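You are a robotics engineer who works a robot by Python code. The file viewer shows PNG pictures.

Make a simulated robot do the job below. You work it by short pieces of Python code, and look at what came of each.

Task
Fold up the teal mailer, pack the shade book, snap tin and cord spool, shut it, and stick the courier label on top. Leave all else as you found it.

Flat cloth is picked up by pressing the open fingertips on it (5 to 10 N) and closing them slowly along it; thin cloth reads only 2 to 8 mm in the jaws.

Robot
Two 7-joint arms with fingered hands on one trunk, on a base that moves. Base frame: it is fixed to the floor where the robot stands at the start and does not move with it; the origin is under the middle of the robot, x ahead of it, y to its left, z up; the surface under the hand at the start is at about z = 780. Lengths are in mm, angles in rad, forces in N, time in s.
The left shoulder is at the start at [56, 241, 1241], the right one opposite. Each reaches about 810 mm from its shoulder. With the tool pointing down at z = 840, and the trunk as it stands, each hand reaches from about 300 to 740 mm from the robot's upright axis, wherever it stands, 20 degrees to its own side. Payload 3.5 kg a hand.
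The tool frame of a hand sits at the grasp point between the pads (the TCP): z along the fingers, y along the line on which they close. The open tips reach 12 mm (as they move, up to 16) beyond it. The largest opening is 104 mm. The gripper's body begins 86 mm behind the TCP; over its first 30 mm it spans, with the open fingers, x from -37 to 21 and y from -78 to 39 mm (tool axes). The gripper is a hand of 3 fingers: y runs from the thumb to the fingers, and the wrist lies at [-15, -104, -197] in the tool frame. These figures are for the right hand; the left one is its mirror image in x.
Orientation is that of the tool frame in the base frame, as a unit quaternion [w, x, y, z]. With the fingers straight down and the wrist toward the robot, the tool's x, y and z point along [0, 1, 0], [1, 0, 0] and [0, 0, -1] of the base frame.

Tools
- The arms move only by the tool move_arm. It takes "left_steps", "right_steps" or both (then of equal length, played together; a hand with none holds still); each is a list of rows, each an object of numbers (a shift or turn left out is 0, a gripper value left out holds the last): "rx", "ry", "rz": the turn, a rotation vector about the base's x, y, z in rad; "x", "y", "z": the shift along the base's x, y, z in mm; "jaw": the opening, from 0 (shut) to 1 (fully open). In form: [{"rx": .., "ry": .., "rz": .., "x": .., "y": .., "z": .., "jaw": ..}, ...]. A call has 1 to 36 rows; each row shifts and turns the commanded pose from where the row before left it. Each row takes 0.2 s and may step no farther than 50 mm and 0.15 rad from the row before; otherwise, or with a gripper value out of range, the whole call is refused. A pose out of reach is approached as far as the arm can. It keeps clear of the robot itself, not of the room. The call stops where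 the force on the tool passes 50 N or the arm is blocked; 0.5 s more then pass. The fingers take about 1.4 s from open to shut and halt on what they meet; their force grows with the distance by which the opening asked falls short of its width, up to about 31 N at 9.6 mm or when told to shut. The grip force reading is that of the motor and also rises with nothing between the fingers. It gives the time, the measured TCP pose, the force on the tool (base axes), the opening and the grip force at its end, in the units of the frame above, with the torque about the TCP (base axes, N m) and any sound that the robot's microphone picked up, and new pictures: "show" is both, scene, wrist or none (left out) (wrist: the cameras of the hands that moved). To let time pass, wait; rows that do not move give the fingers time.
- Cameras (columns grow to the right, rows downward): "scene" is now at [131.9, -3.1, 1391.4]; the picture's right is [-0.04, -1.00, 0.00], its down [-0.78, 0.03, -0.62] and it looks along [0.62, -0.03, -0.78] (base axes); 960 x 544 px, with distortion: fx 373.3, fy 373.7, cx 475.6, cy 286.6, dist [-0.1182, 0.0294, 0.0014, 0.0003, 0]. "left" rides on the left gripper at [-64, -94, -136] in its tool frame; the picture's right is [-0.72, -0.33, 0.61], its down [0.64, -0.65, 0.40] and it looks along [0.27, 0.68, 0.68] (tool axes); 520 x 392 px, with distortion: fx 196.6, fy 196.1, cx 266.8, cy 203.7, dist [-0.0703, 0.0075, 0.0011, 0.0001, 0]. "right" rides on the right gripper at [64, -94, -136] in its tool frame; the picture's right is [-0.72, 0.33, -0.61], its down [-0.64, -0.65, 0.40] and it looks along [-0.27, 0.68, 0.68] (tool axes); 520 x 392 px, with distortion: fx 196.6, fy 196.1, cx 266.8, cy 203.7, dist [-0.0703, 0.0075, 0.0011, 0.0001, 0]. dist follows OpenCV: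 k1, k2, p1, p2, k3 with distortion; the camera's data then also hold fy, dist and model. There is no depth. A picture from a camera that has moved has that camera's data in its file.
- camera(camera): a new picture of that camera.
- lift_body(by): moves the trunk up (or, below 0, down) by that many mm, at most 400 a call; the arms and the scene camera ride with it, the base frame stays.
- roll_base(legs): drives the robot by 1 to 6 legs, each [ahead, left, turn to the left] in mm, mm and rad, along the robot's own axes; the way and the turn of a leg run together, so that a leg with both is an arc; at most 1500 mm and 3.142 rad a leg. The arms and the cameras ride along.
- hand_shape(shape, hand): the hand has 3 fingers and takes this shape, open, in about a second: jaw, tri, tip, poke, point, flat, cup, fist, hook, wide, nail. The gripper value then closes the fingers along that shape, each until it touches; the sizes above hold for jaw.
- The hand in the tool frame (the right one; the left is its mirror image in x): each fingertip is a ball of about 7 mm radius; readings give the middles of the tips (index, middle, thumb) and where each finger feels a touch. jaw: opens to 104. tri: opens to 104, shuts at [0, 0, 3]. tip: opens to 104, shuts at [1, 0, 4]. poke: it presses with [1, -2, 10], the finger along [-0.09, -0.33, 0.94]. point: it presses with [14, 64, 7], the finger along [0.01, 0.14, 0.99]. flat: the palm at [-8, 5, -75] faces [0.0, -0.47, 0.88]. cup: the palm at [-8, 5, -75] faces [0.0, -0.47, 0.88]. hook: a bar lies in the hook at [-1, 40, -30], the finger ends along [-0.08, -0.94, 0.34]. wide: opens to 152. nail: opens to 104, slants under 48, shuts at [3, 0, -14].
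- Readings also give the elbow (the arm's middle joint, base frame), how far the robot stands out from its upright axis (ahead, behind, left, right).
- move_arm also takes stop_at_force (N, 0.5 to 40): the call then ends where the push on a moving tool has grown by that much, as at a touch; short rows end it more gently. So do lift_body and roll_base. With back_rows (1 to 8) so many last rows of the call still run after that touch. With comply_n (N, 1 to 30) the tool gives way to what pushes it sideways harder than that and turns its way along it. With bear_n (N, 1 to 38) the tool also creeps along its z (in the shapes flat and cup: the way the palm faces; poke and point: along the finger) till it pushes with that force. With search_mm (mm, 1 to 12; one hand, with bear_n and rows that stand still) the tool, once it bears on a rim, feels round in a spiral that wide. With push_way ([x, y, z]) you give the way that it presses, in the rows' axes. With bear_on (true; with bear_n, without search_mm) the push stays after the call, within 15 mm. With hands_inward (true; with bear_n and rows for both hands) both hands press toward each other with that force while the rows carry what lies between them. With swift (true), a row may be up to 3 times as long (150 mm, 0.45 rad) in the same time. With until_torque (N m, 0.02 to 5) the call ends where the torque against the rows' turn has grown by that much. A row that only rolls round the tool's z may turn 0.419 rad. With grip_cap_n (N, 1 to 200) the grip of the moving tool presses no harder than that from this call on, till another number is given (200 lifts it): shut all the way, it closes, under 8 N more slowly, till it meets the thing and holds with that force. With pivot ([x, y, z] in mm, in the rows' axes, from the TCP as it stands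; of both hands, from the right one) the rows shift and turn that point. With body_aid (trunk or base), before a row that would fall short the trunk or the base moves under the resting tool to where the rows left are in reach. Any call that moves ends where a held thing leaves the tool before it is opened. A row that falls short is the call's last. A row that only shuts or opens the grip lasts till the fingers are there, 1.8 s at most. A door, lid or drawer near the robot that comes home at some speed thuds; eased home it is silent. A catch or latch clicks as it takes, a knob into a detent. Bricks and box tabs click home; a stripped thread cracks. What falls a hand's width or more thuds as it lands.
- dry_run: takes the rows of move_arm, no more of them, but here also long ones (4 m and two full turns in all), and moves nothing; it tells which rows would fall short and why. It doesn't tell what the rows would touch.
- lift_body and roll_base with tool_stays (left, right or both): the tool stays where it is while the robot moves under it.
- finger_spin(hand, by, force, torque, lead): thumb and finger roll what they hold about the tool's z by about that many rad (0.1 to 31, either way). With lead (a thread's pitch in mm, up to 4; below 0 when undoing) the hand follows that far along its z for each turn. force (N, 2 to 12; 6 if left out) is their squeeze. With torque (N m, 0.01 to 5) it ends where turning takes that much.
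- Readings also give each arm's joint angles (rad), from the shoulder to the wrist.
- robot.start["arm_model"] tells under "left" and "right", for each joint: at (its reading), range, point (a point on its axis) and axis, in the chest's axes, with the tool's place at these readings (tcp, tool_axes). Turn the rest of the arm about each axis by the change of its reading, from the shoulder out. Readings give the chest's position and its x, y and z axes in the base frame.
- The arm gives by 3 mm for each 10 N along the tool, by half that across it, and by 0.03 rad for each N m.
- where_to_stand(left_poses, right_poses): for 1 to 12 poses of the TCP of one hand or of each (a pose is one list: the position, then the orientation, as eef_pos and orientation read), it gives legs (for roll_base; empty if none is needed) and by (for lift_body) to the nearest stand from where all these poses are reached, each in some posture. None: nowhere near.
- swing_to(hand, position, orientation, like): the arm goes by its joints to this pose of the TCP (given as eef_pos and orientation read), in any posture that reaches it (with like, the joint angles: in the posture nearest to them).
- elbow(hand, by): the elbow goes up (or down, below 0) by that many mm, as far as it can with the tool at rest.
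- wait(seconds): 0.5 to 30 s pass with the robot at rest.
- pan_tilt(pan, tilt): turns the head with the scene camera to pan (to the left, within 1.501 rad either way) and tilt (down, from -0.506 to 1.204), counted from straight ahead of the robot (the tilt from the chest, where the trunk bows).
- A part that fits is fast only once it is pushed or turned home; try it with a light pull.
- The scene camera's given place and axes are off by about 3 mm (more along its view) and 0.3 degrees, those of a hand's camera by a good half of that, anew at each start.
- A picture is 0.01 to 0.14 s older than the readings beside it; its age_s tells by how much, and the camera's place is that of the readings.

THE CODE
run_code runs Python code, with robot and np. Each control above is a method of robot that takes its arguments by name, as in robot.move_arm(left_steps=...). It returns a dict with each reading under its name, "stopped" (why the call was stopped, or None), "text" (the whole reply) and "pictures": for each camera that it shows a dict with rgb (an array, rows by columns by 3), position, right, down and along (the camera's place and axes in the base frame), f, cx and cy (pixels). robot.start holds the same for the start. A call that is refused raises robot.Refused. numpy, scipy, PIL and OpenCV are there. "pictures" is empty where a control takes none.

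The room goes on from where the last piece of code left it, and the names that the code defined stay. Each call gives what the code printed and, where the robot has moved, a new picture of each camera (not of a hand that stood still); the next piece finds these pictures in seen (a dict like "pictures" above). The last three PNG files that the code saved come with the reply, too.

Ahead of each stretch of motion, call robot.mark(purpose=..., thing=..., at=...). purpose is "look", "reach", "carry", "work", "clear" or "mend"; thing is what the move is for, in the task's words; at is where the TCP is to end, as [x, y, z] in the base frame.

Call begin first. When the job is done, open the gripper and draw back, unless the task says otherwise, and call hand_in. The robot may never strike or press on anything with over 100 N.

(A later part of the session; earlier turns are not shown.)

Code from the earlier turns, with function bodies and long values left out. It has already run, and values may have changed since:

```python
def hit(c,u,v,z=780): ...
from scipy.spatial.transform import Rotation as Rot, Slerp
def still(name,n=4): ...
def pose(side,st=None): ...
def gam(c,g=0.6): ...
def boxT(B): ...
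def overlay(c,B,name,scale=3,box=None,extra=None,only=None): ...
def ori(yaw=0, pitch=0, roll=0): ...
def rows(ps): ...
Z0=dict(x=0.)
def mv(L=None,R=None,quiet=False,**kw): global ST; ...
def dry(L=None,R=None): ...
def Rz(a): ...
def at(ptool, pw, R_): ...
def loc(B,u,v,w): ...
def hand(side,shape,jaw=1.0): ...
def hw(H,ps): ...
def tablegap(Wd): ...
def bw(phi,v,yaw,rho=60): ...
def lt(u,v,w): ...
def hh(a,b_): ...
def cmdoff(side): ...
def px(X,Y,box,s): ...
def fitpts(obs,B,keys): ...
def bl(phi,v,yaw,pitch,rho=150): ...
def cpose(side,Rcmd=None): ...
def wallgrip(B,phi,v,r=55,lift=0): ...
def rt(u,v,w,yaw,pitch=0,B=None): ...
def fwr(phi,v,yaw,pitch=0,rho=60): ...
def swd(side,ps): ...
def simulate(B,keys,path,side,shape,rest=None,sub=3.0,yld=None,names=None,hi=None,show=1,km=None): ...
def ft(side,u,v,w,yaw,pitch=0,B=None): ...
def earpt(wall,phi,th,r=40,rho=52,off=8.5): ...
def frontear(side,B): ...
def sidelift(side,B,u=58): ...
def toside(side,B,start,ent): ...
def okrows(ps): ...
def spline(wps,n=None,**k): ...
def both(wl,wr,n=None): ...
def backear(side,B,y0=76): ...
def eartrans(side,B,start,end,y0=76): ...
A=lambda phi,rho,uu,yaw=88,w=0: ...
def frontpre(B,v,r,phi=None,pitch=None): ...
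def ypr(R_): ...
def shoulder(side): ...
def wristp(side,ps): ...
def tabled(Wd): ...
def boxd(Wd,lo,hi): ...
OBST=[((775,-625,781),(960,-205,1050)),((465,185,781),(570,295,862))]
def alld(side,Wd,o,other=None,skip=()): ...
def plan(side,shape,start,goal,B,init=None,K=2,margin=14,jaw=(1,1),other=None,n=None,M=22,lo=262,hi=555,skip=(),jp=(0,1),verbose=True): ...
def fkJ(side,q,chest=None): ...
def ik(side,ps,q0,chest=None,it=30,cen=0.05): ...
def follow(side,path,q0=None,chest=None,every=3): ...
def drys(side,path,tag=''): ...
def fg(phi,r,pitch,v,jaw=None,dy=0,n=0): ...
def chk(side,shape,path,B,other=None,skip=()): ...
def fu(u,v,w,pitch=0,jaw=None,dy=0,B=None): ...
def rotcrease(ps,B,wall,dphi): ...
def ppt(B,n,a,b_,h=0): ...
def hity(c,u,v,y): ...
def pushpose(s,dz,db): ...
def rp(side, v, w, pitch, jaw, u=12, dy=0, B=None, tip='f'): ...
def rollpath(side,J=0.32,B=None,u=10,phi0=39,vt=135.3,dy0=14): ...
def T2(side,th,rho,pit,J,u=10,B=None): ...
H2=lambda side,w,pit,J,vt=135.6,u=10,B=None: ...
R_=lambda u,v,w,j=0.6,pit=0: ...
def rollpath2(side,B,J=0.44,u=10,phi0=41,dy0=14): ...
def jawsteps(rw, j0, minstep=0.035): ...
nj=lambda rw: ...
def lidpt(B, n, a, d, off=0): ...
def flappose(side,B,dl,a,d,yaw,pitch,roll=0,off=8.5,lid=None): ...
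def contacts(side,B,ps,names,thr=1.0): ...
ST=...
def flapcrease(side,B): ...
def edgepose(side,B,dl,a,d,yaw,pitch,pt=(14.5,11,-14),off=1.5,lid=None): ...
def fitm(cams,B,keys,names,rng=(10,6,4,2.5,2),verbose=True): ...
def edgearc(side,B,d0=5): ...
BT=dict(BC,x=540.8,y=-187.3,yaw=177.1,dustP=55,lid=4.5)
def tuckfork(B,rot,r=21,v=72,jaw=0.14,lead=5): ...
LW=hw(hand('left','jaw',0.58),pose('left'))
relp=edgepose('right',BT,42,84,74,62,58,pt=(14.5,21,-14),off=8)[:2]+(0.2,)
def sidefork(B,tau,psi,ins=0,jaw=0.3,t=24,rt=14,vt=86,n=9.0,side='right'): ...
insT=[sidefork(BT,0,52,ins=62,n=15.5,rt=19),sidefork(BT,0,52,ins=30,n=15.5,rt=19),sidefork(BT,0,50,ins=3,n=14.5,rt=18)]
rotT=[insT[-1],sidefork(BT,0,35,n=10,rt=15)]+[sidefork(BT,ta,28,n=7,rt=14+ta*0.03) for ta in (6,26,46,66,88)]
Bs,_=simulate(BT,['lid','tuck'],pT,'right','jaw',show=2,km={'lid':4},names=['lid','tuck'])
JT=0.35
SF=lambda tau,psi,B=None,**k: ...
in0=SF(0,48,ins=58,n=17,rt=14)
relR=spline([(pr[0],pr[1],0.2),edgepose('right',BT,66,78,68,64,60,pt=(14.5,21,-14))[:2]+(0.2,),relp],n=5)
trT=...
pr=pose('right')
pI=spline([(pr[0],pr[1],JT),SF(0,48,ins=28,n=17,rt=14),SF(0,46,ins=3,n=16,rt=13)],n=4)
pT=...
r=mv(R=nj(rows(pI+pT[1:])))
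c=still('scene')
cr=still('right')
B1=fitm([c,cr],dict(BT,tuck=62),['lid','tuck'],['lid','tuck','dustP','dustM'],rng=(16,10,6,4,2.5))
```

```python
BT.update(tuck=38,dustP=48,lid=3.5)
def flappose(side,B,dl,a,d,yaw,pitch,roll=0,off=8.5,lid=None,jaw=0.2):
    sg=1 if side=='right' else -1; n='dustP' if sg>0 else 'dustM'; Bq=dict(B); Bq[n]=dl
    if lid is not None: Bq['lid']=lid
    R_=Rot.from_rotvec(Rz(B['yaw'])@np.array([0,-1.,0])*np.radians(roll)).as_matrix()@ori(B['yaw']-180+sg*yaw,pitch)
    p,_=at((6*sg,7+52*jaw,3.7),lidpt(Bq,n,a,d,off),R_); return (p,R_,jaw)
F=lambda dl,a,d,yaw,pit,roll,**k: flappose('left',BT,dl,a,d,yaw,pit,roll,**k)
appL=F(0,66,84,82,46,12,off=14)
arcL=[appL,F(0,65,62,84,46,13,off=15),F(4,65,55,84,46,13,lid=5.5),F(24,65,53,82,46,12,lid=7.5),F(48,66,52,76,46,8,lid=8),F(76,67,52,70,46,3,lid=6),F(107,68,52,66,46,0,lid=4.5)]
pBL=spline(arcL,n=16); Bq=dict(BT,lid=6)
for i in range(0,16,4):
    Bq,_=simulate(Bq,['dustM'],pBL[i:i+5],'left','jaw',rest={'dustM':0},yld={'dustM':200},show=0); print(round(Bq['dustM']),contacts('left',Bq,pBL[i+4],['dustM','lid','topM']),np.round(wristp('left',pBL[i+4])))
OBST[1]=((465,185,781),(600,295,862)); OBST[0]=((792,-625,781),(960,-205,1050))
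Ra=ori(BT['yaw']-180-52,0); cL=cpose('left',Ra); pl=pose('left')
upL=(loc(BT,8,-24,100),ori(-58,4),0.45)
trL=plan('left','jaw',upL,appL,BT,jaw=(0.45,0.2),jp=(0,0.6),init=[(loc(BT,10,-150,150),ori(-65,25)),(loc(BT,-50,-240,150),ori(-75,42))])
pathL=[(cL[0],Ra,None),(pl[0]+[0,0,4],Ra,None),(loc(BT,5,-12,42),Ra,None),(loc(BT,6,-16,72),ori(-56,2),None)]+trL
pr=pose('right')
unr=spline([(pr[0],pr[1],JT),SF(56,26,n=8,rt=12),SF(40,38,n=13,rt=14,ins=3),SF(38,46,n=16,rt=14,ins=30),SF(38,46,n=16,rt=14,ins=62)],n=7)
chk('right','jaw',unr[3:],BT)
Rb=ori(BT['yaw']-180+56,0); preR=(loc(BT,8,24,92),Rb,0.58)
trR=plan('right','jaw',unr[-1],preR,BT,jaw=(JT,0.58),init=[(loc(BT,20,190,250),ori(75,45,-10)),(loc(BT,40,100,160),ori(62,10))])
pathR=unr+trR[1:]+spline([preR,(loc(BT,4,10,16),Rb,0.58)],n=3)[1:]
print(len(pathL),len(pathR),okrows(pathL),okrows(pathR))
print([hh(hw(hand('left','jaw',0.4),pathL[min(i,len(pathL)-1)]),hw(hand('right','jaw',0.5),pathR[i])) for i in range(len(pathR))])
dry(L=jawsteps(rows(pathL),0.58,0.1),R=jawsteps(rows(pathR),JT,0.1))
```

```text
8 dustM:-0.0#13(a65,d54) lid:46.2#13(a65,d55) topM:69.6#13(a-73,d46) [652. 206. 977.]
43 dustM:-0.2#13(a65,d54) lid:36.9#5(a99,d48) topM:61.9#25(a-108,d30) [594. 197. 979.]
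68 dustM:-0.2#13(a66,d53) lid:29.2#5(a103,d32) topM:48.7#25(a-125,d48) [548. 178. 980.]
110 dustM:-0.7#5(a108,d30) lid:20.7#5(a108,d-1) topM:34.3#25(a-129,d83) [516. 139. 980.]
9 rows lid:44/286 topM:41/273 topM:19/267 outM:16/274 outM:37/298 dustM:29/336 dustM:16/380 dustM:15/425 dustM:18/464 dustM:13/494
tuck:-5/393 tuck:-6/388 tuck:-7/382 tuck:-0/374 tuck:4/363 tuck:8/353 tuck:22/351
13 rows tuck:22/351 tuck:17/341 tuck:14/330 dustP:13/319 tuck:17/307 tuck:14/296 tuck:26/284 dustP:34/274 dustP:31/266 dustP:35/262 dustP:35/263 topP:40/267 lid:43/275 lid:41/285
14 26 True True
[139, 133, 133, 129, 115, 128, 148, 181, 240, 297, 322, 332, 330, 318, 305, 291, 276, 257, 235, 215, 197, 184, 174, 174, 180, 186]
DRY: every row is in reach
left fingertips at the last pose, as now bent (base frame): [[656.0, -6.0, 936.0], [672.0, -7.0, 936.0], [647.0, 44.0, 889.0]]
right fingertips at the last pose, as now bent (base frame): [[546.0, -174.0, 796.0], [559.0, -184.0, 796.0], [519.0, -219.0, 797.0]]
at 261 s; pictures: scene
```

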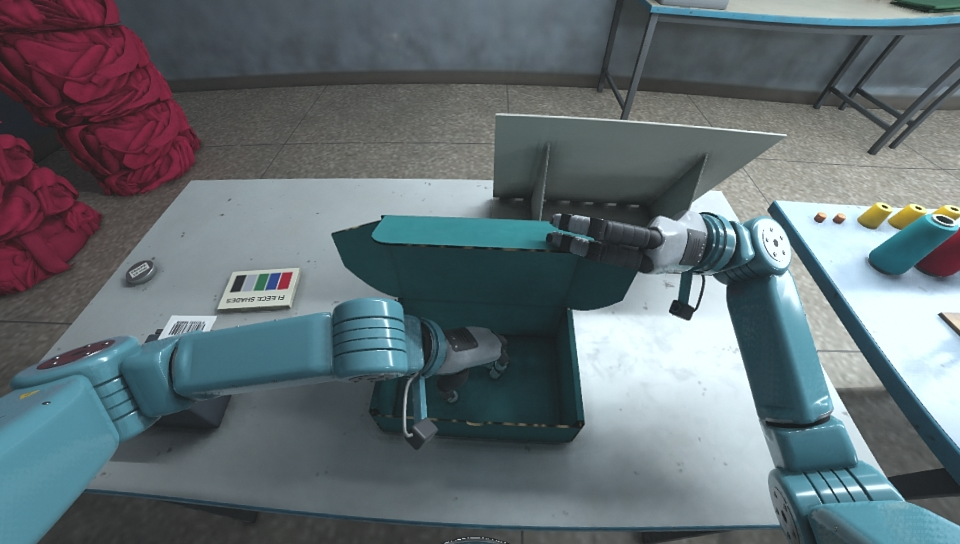

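```python
robot.mark(purpose='clear',thing='teal mailer tuck flap',at=[float(x) for x in unr[-1][0]])
r=mv(R=nj(rows(unr)),quiet=True); print(r['stopped'],r['right_ft_force'])
c=still('scene',2); cr=still('right',2)
B1=fitm([c,cr],dict(BT),['lid','tuck','dustP'],['lid','tuck','dustP','dustM'],rng=(14,10,6,4,2.5))
overlay(gam(c),B1,'s0.png',scale=2,box=(200,50,800,500))
pathR2=pathR[len(unr)-1:]; chk('right','jaw',pathR2,B1)
okk=min(alld('right',hw(hand('right','jaw',p[2]),p),boxT(B1)).min() for p in pathR2[:-1])>5
if okk:
    robot.mark(purpose='reach',thing='teal mailer left dust flap',at=[float(x) for x in appL[0]])
    r=mv(L=jawsteps(rows(pathL),0.58,0.1),R=jawsteps(rows(pathR2),JT,0.1),quiet=True); print(r['stopped'])
    robot.mark(purpose='work',thing='teal mailer floor',at=[float(x) for x in loc(BT,4,10,12)])
    r=mv(R=[Z0]*5,bear_n=27,bear_on=True)
    c=still('scene'); cl=still('left')
    B1=fitm([c,cl],B1,['x','y','yaw','lid','tuck','dustP'],['lid','tuck','dustP','dustM','front','base','outM'],rng=(8,6,4,2.5))
    overlay(gam(c),B1,'s.png',scale=2,box=(200,50,800,500)); overlay(gam(cl),B1,'l.png',scale=2)
```

```text
None [-0.5, 0.8, -0.1]
fit {'lid': 3.3, 'tuck': 34.5, 'dustP': 41.0} n [21, 46] med 0.25
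tuck:20/351 tuck:17/341 tuck:15/330 tuck:20/319 tuck:19/307 tuck:18/296 tuck:29/284 dustP:39/274 dustP:38/266 dustP:42/262 topP:39/262 topP:40/267 lid:43/275 lid:42/284 lid:40/292 base:23/310 base:4/320
None
t 268.7 stopped: None
left [654.4  20.2 916.3] z-axis [-0.08, -0.71, -0.7] y-axis [0.21, -0.7, 0.68] F [-0.1, -0.1, 0.7] M [-0.02, 0.01, -0.03] w 19.6 g 0.1 q [0.93, 0.88, -0.77, 1.32, 2.49, -1.26, -1.34] elbow [390.2, 279.9, 1000.8]
right [ 536.6 -196.1  794.3] z-axis [0.01, 0.01, -1.0] y-axis [0.59, 0.81, 0.01] F [-0.4, -1.5, 26.8] M [-0.29, 0.36, -0.08] w 60.0 g 0.2 q [0.84, 0.52, -1.15, 2.16, 0.58, -1.26, 0.42] elbow [407.4, -548.2, 928.0]
  >> left_mean force: [0.14, 0.06, -0.19]
  >> right_mean force: [-0.22, -0.56, 17.81]
  >> right_still pressing with: 27
  >> right_touch: [[8.5, 40.2, 10.8], [-7.9, 36.1, 11.4], [3.2, -43.7, 11.1]]
  >> right joints allow a turn about the tool's z of: [1.396, -3.665]
fit {'x': 540.7, 'y': -183.8, 'yaw': 176.7, 'lid': 2.3, 'tuck': 37.3, 'dustP': 37.1} n [21, 16] med 0.14
at 269 s; pictures: scene, right, left, s0.png, s.png, l.png
```

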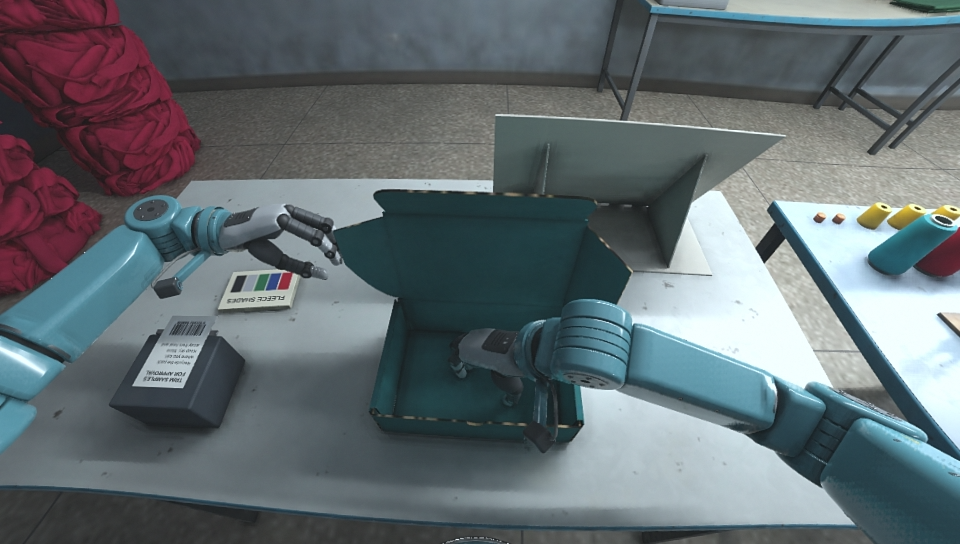

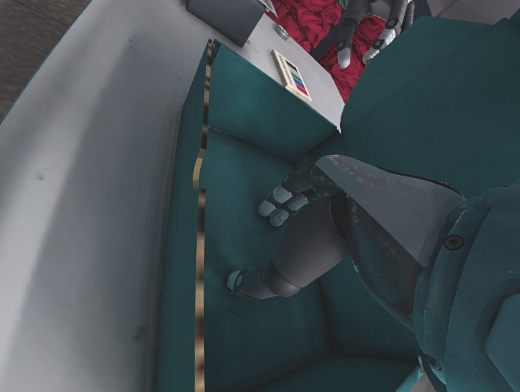

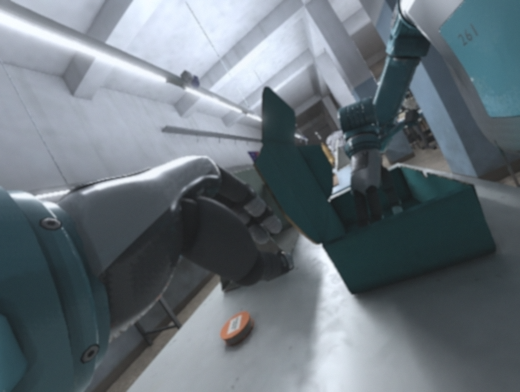

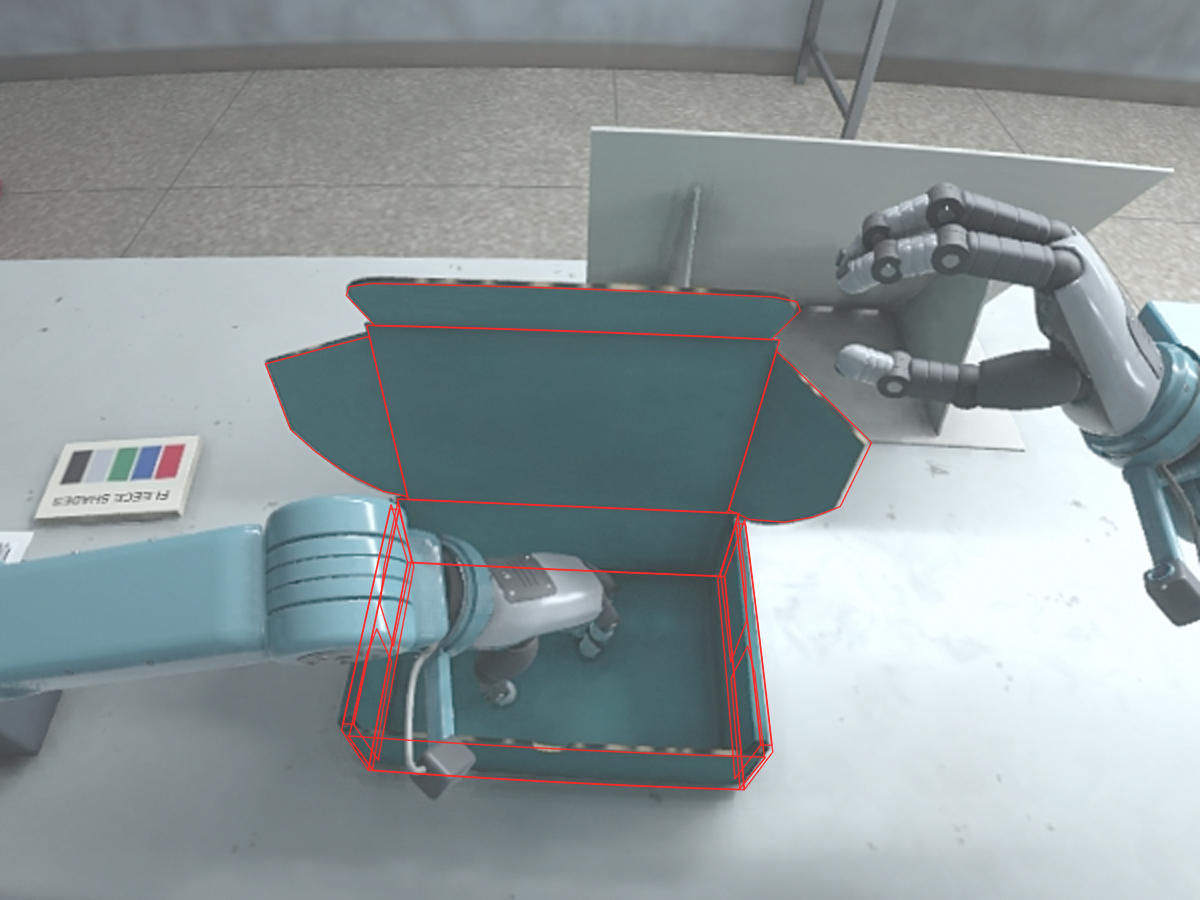

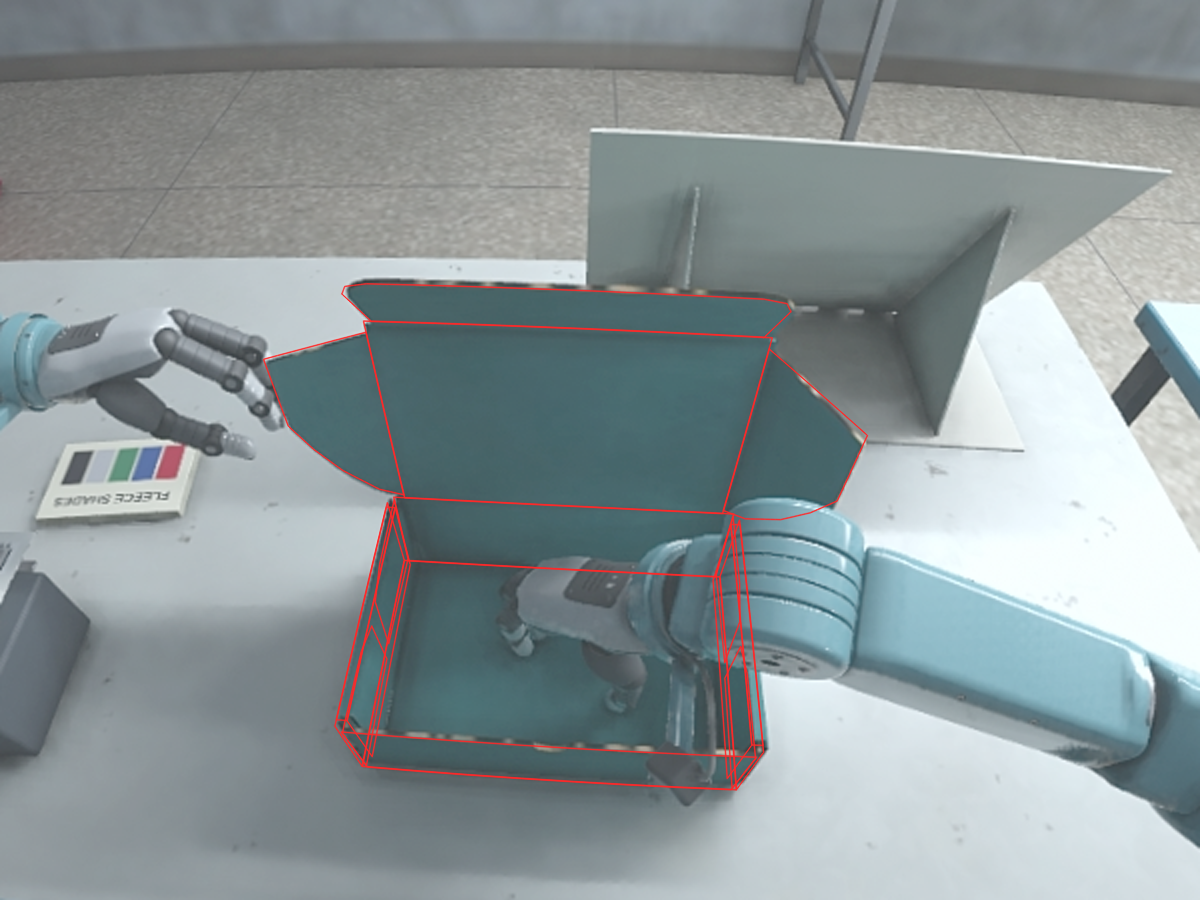

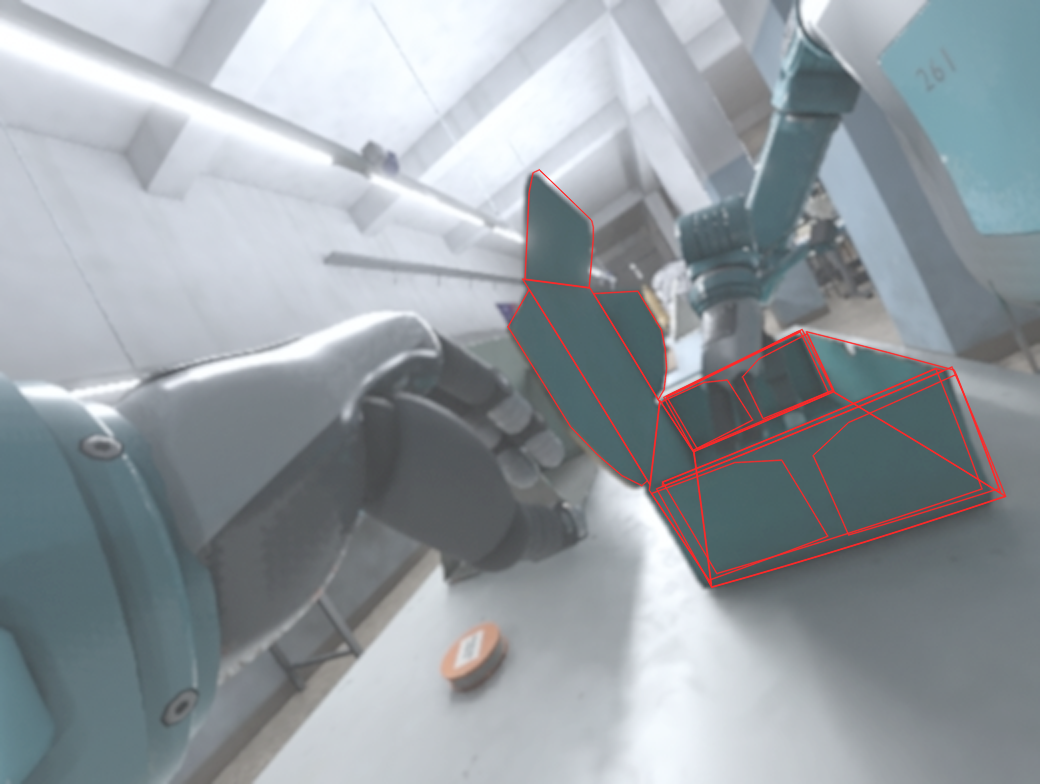

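```python
cA=still('scene',8); clA=still('left',4)   # kept for measuring the things to pack
BT.update(x=540.3,y=-186.2,yaw=177.0,lid=2.8,tuck=35.5,dustP=39)
pl=pose('left')
arcL=[(pl[0],pl[1],0.2),F(0,65,63,84,46,13,off=15),F(4,65,56,84,46,13,lid=5),F(24,65,53,82,46,12,lid=7),F(48,66,52,76,46,8,lid=7.5),F(76,67,52,70,46,3,lid=6),F(104,68,52,66,46,0,lid=4.5)]
pBL=spline(arcL,n=16)
robot.mark(purpose='work',thing='teal mailer left dust flap',at=[float(x) for x in pBL[-1][0]])
r=mv(L=nj(rows(pBL[:10])))
c=still('scene',2); cl=still('left',2)
B1=fitm([c,cl],dict(BT,dustM=45,lid=8),['lid','dustM'],['lid','tuck','dustP','dustM'],rng=(14,10,6,4,2.5))
overlay(gam(c),B1,'s0.png',scale=2,box=(200,50,800,500))
if B1['lid']<16 and B1['dustM']>30:
    r=mv(L=nj(rows(pBL[9:])))
    c=still('scene',2); overlay(gam(c),dict(BT,dustM=104,lid=5),'s.png',scale=2,box=(200,50,800,500))
```

```text
t 271.0 stopped: None
left [599.7 -16.7 915. ] z-axis [0.04, -0.7, -0.71] y-axis [0.23, -0.69, 0.69] F [2.3, 1.7, -0.9] M [0.01, 0.0, 0.04] w 19.7 g 0.0 q [0.69, 1.05, -0.71, 1.78, 2.51, -0.88, -1.36] elbow [329.9, 309.7, 1006.1]
right [ 536.3 -195.6  794.5] z-axis [0.01, 0.01, -1.0] y-axis [0.59, 0.81, 0.01] F [-1.0, -2.0, 26.2] M [-0.31, 0.43, 0.04] w 58.7 g 0.8 q [0.84, 0.53, -1.15, 2.17, 0.58, -1.25, 0.41] elbow [405.7, -554.4, 928.6]
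  >> left_touch: [[-9.6, 16.8, 11.4], -, -]
  >> right_still pressing with: 27
  >> right_touch: [[10.4, 37.6, 12.5], -, [3.4, -44.8, 11.3]]
  >> left joints allow a turn about the tool's z of: [2.443, -0.698]
fit {'lid': 17.7, 'dustM': 37.6} n [5, 2] med 0.33
at 271 s; pictures: scene, left, s0.png
```

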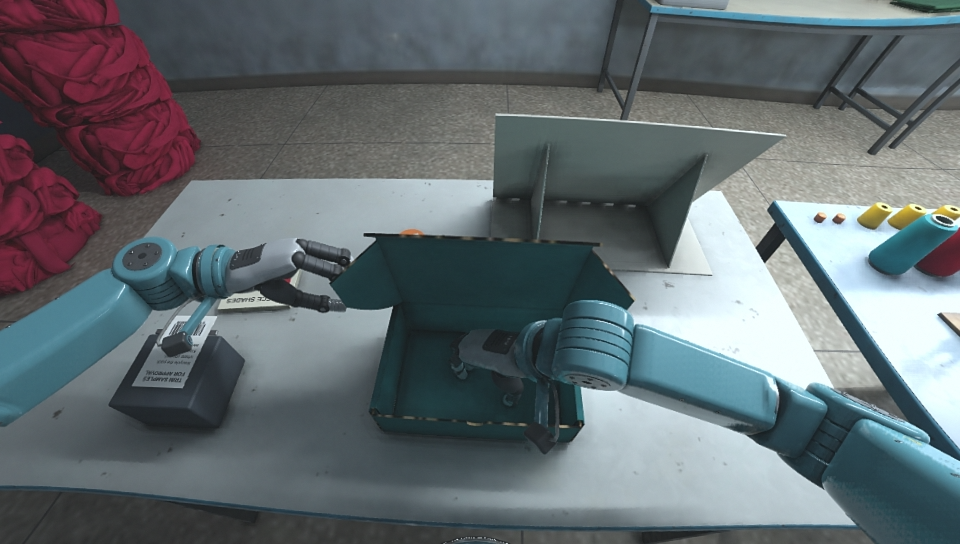

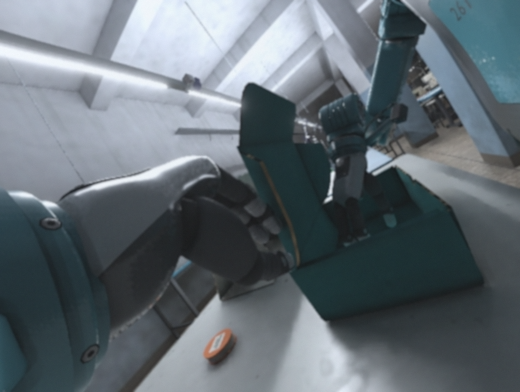

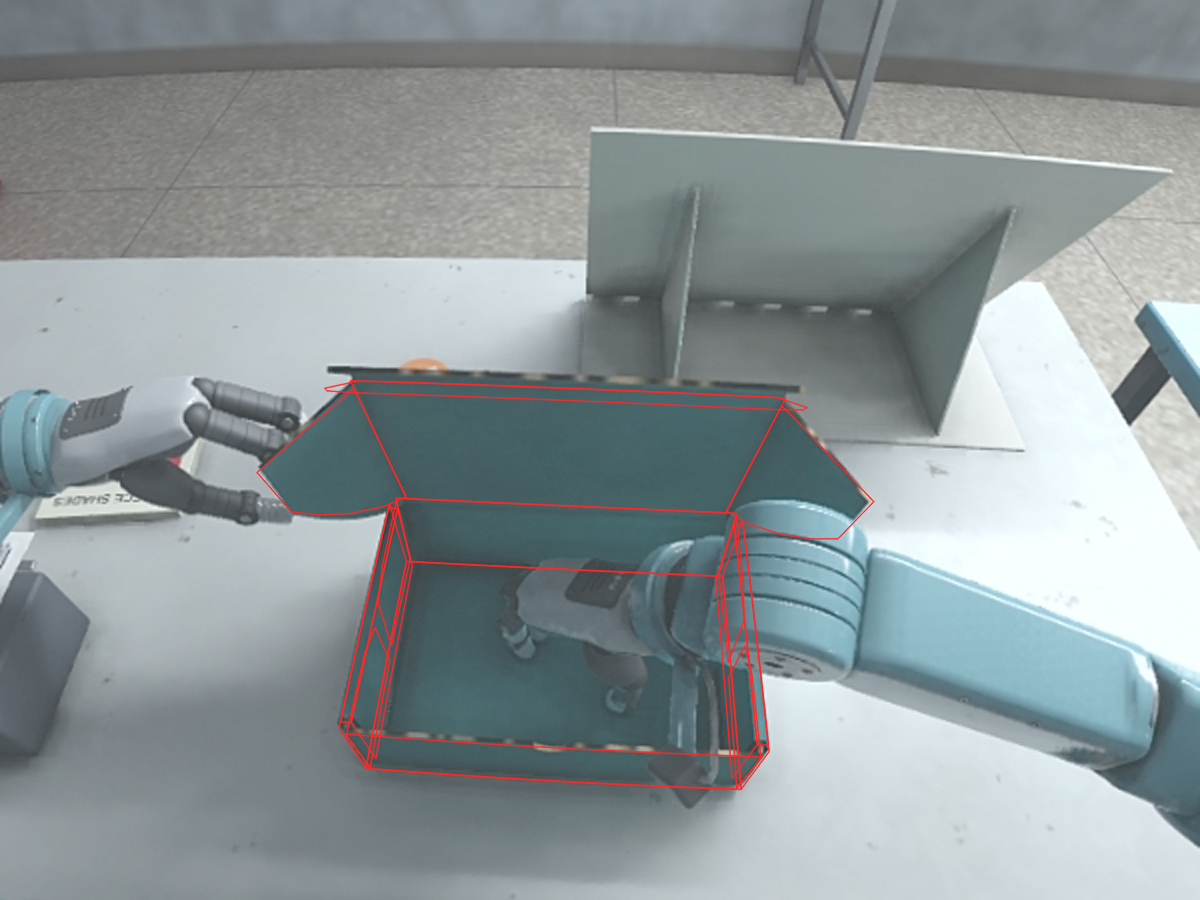

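```python
Bq=dict(BT,lid=16,dustM=39); pl=pose('left'); print(contacts('left',Bq,pl+(0.2,),['dustM']))
q=boxT(Bq)['dustM']; tip=pl[0]+pl[1]@np.array(ST['left_fingertips'][0]); qq=q[0].T@(tip-q[1]); a_,d_=-qq[0]-159.6,-qq[1]-114; print(a_,d_,qq[2])
arcL=[(pl[0],pl[1],0.2),F(58,a_,d_,74,46,6,lid=11),F(80,a_,d_+1,70,46,3,lid=5.5),F(102,a_,d_+2,66,46,0,lid=2)]
pB2=spline(arcL,n=8)
r=mv(L=nj(rows(pB2)))
c=still('scene',3); cl=still('left',3)
B1=fitm([c,cl],dict(BT,dustM=100,lid=5),['lid','dustM'],['lid','tuck','dustP','dustM'],rng=(14,10,6,4,2.5))
overlay(gam(c),B1,'s.png',scale=2,box=(200,50,800,500))
overlay(cA,None,'a.png',scale=5,box=(100,240,340,440))
```

```text
dustM:0.0#13(a72,d48)
71.43036645296698 48.87924901545844 -7.736042878181668
t 273.1 stopped: None
left [584.6 -60.7 922.6] z-axis [0.25, -0.68, -0.69] y-axis [0.25, -0.65, 0.72] F [0.2, 3.3, 0.2] M [-0.02, 0.04, 0.02] w 19.6 g 0.0 q [0.57, 1.11, -0.73, 2.08, 2.42, -0.44, -1.4] elbow [307.4, 321.0, 1005.7]
right [ 536.3 -195.7  794.3] z-axis [0.01, 0.0, -1.0] y-axis [0.59, 0.81, 0.01] F [-0.1, -1.5, 25.5] M [-0.37, 0.3, 0.03] w 58.2 g 1.2 q [0.84, 0.53, -1.15, 2.16, 0.58, -1.26, 0.41] elbow [410.2, -550.2, 927.3]
  >> left_touch: [[-10.2, 19.6, 13.5], [10.5, 37.4, 0.8], -]
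  >> right_still pressing with: 27
  >> right_touch: [[9.8, 38.2, 10.7], [-7.7, 36.1, 11.7], [2.8, -45.1, 10.9]]
  >> left joints allow a turn about the tool's z of: [2.967, -1.047]
fit {'lid': 7.8, 'dustM': 105.8} n [11, 1] med 0.24
at 273 s; pictures: scene, left, s.png, a.png
```

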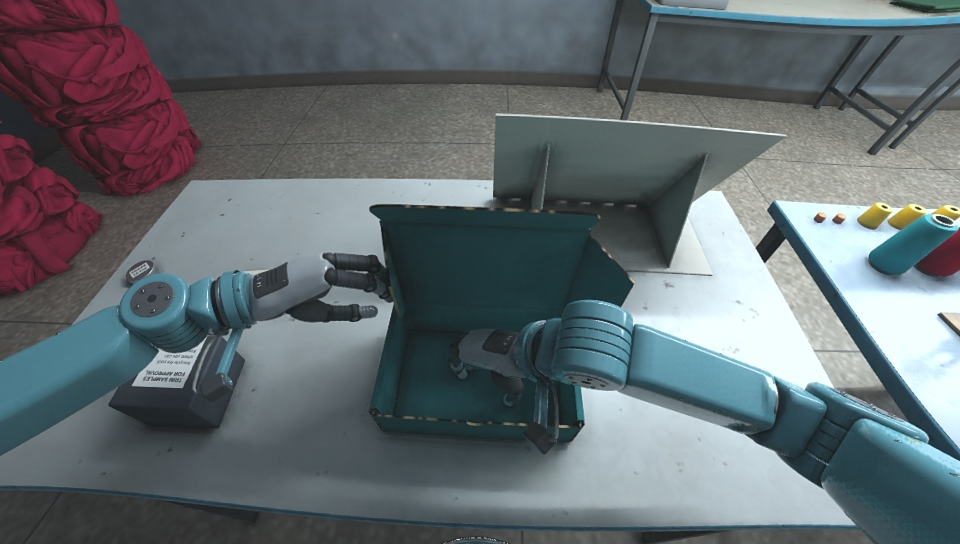

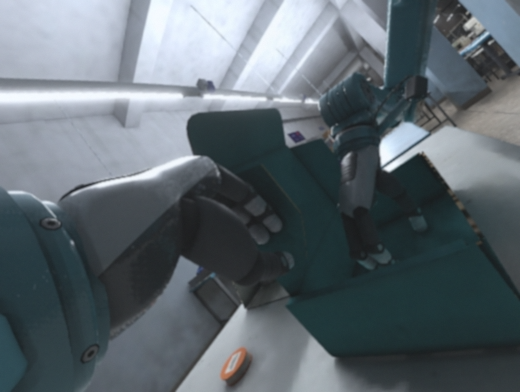

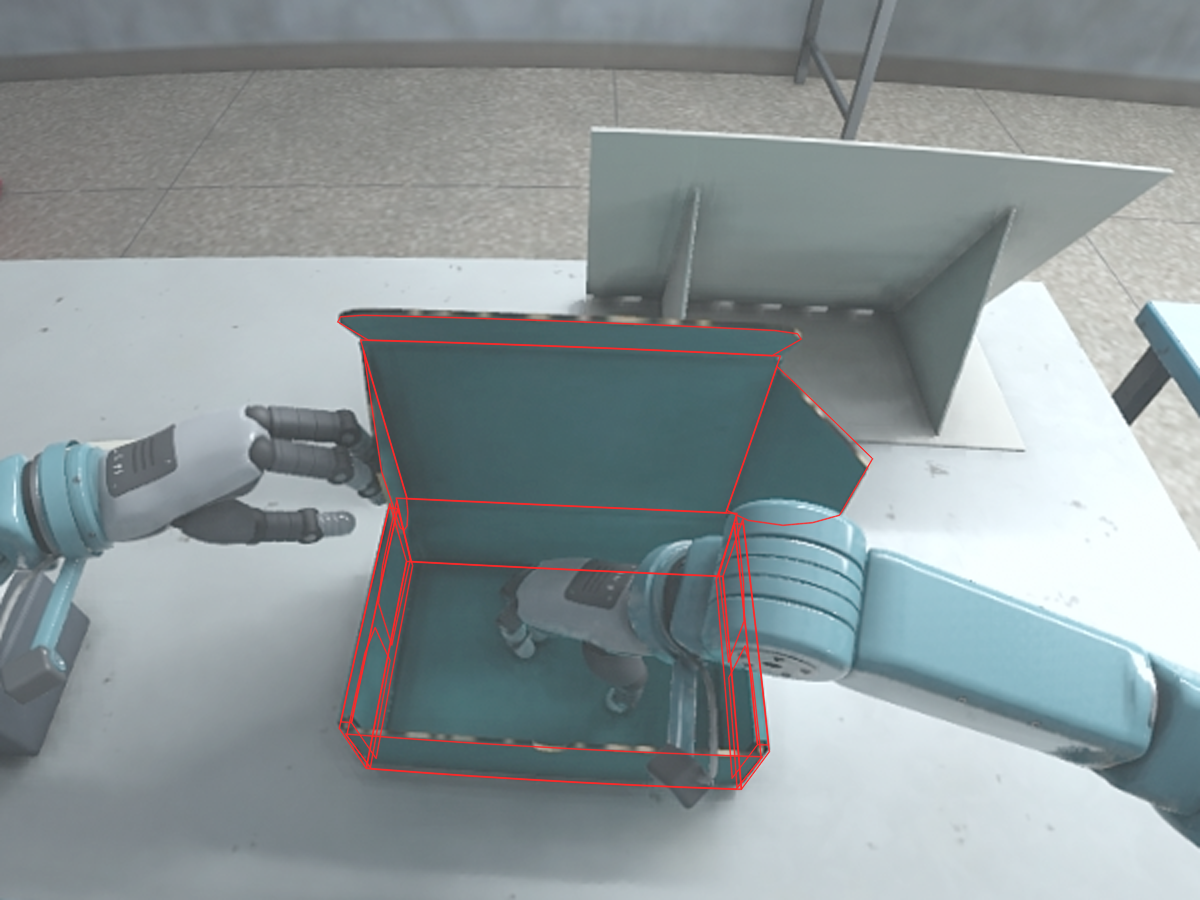

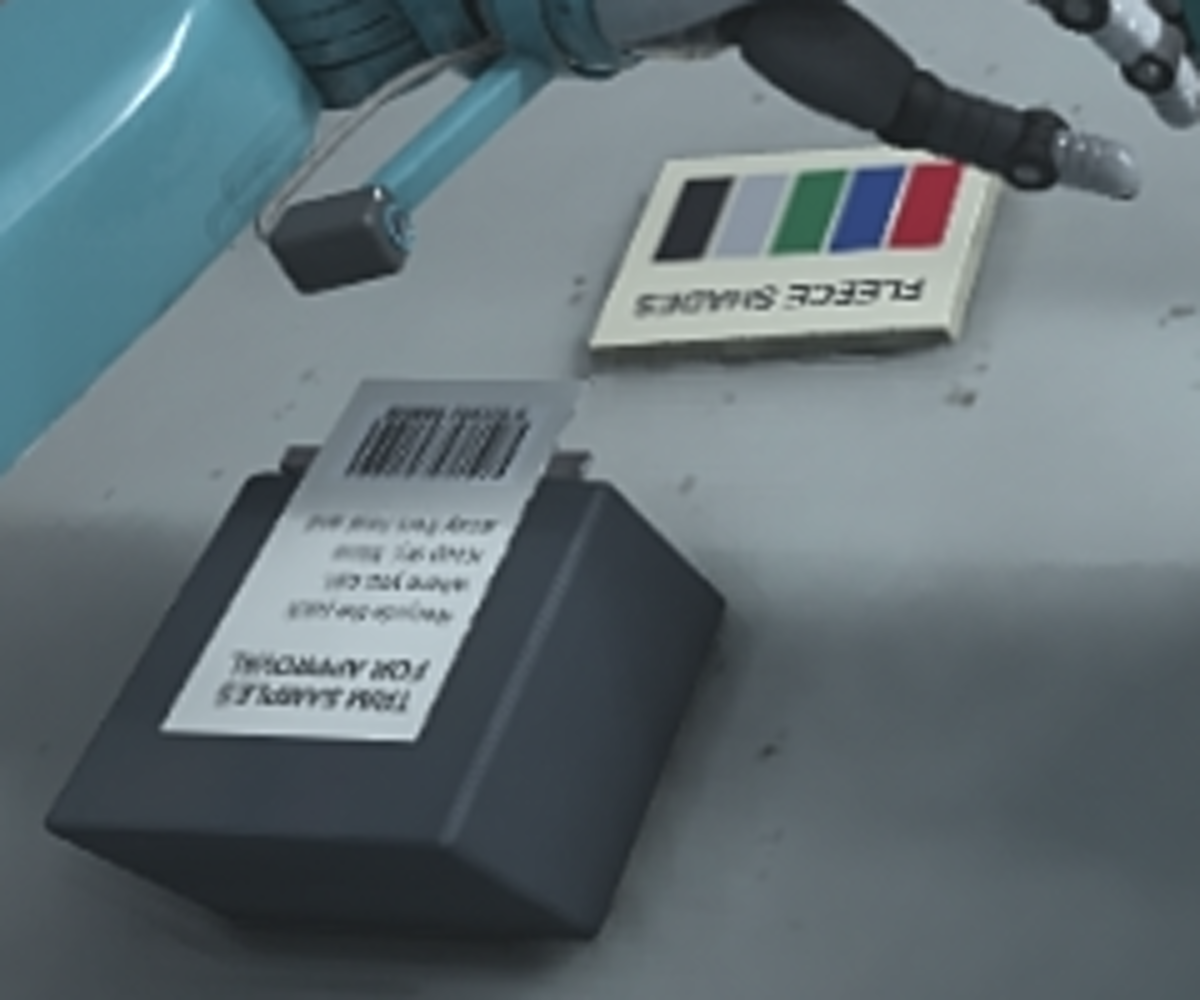

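```python
bx=(100,240,340,440)
for z in (791,794,797):
    P_=[hit(cA,*px(X,Y,bx,5),z) for X,Y in ((667,160),(592,345),(948,330))]
    print(z,np.round(P_,1).tolist(),np.round([np.linalg.norm(P_[0]-P_[1]),np.linalg.norm(P_[2]-P_[1])],1))
print('bottom',[np.round(hit(cA,*px(X,Y,bx,5),781),1) for X,Y in ((612,362),(780,356),(960,342))])
overlay(gam(cA,0.8),None,'a.png',scale=10,box=(205,255,315,325))
overlay(gam(c,0.8),None,'b.png',scale=14,box=(115,250,170,295))
overlay(gam(clA,0.8),None,'c.png',scale=12,box=(205,295,275,360))
```

```text
791 [[746.5, 270.4, 791.0], [662.5, 262.8, 791.0], [669.9, 133.8, 791.0]] [ 84.3 129.2]
794 [[743.9, 267.6, 794.0], [660.4, 260.1, 794.0], [667.8, 131.9, 794.0]] [ 83.8 128.5]
797 [[741.3, 264.9, 797.0], [658.3, 257.5, 797.0], [665.7, 130.0, 797.0]] [ 83.3 127.7]
bottom [array([662.3, 260.8, 781. ]), array([665.6, 198.2, 781. ]), array([672. , 134.1, 781. ])]
at 273 s; pictures: a.png, b.png, c.png
```

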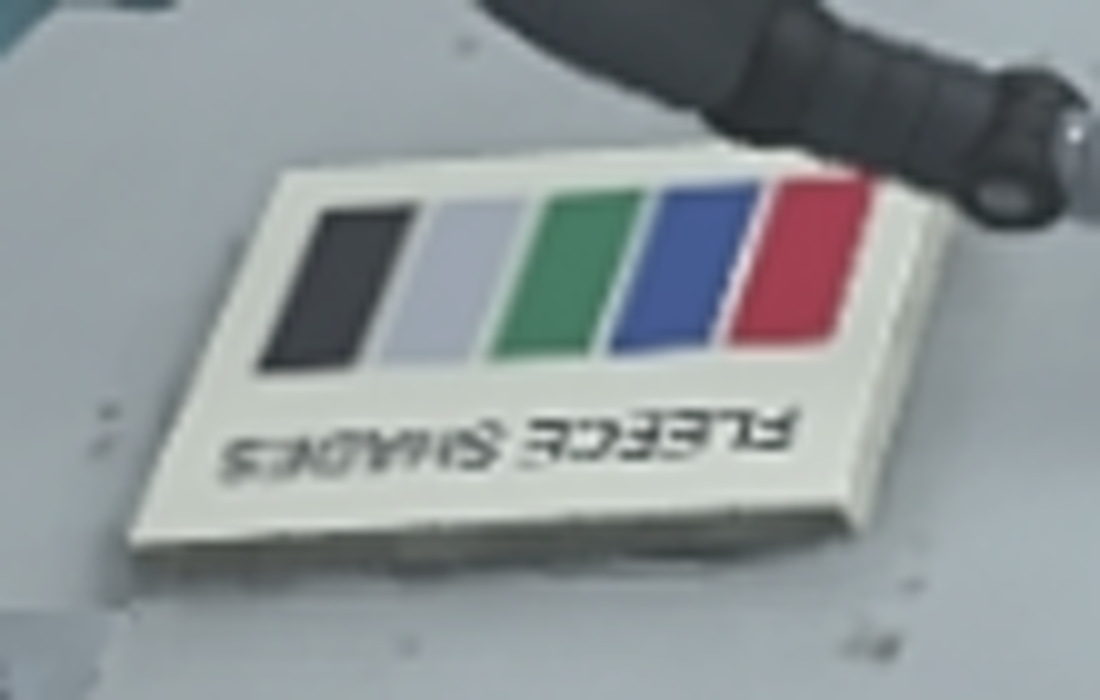

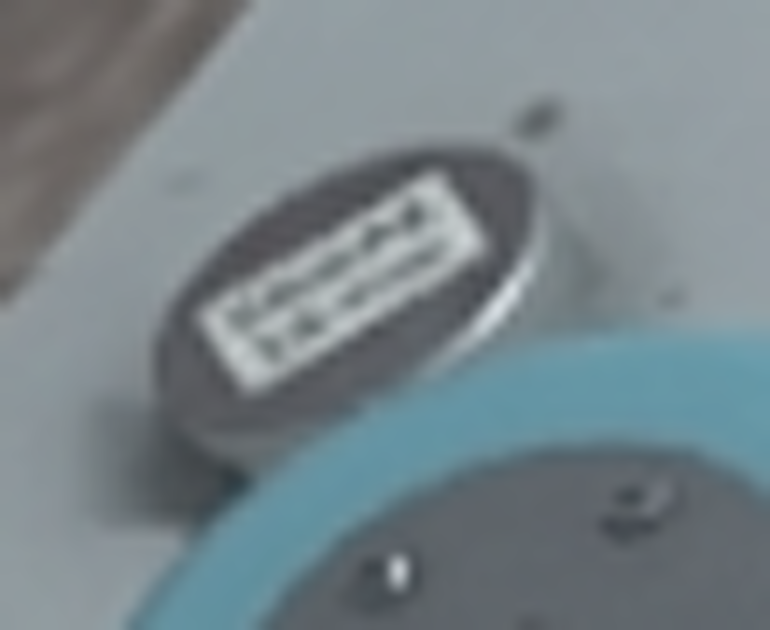

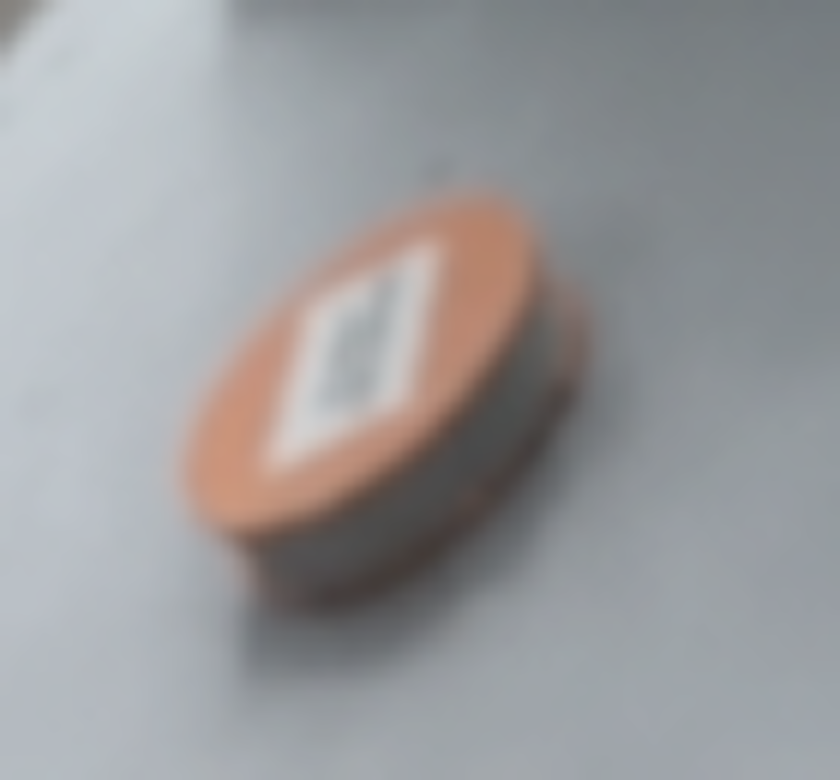

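```python
def circfit(P_):
    P_=np.array(P_)[:,:2]; A_=np.c_[2*P_,np.ones(len(P_))]; s=np.linalg.lstsq(A_,(P_**2).sum(1),rcond=None)[0]; return np.round(s[:2],1),round(2*np.sqrt(s[2]+s[0]**2+s[1]**2),1)
bx=(205,255,315,325)
for z in (792,794,796):
    P_=np.array([hit(cA,*px(X,Y,bx,10),z) for X,Y in ((284,172),(130,543),(843,503))]); print(z,np.round(P_,1).tolist(),'centre',np.round((P_[0]+P_[2])/2,1),np.round([np.linalg.norm(P_[0]-P_[1]),np.linalg.norm(P_[2]-P_[1])],1),np.degrees(np.arctan2(*(P_[0]-P_[1])[[1,0]])).round(1),np.degrees(np.arctan2(*(P_[1]-P_[2])[[1,0]])).round(1))
print('book bottom corner',np.round(hit(cA,*px(862,535,bx,10),781),1))
bx=(115,250,170,295)
for z in (796,800,804): print('tin',z,circfit([hit(c,*px(X,Y,bx,14),z) for X,Y in ((155,370),(200,265),(310,182),(440,146),(520,165),(535,215),(480,310),(380,385),(260,432),(180,420))]))
bx=(205,295,275,360)
for z in (796,799,802): print('spool',z,circfit([hit(clA,*px(X,Y,bx,12),z) for X,Y in ((182,470),(225,362),(340,245),(465,187),(525,215),(535,275),(480,380),(370,485),(260,535),(205,520))]))
print('spool bottom',circfit([hit(clA,*px(X,Y,bx,12),781) for X,Y in ((250,585),(310,612),(400,585),(500,505),(570,410),(592,335))]))
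print('scene spool top edge',[np.round(hit(seen['scene'],410,229,z)) for z in (799,)])
```

```text
792 [[745.2, 269.4, 792.0], [661.3, 262.5, 792.0], [670.8, 134.3, 792.0]] centre [708.  201.8 792. ] [ 84.2 128.6] 4.7 94.2
794 [[743.5, 267.6, 794.0], [659.9, 260.7, 794.0], [669.3, 133.0, 794.0]] centre [706.4 200.3 794. ] [ 83.9 128.1] 4.7 94.2
796 [[741.8, 265.8, 796.0], [658.5, 259.0, 796.0], [667.9, 131.7, 796.0]] centre [704.8 198.7 796. ] [ 83.6 127.6] 4.7 94.2
book bottom corner [671.9 135.7 781. ]
tin 796 (array([747.9, 468.7]), np.float64(51.5))
tin 800 (array([744.4, 463.4]), np.float64(51.1))
tin 804 (array([740.9, 458.1]), np.float64(50.7))
spool 796 (array([827. , -56.9]), np.float64(59.1))
spool 799 (array([822.6, -52.6]), np.float64(58.0))
spool 802 (array([818.1, -48.3]), np.float64(56.9))
spool bottom (array([826.7, -56.5]), np.float64(55.5))
scene spool top edge [array([846., -54., 799.])]
at 273 s; pictures: none, as the robot has not moved
```

```python
import inspect
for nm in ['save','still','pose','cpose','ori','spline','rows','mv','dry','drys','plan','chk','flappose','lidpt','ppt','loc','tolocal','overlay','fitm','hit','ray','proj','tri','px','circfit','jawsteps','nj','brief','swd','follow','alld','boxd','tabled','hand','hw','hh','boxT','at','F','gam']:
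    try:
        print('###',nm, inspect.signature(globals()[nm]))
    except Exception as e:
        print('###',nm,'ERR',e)
print(BT)
print(OBST)
```

```text
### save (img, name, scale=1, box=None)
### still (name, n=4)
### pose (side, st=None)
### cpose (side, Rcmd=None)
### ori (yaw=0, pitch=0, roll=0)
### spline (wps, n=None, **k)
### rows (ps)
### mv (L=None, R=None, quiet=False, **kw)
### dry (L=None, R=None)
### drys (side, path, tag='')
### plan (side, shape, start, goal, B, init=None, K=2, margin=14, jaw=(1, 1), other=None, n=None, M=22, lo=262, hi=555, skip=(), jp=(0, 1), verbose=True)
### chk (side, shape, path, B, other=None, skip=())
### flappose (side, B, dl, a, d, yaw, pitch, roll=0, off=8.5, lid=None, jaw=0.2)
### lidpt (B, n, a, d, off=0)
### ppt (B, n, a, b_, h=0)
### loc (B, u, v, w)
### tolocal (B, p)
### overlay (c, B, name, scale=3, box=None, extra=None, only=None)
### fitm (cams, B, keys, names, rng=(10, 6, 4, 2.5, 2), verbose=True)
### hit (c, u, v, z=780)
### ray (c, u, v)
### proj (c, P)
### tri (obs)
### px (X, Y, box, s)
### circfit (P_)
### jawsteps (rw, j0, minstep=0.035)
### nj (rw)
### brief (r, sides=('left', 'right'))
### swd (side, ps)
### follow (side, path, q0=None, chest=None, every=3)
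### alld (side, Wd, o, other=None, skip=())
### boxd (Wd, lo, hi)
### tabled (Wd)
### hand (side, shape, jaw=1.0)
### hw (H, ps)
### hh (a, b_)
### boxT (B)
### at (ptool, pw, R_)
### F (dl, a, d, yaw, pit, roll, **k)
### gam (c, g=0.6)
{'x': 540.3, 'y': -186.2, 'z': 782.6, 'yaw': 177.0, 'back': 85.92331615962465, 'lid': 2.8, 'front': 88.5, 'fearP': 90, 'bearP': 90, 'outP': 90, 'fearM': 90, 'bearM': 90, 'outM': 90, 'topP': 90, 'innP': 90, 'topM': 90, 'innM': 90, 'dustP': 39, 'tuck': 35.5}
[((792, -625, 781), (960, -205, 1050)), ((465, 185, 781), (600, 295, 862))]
at 273 s; pictures: none, as the robot has not moved
```

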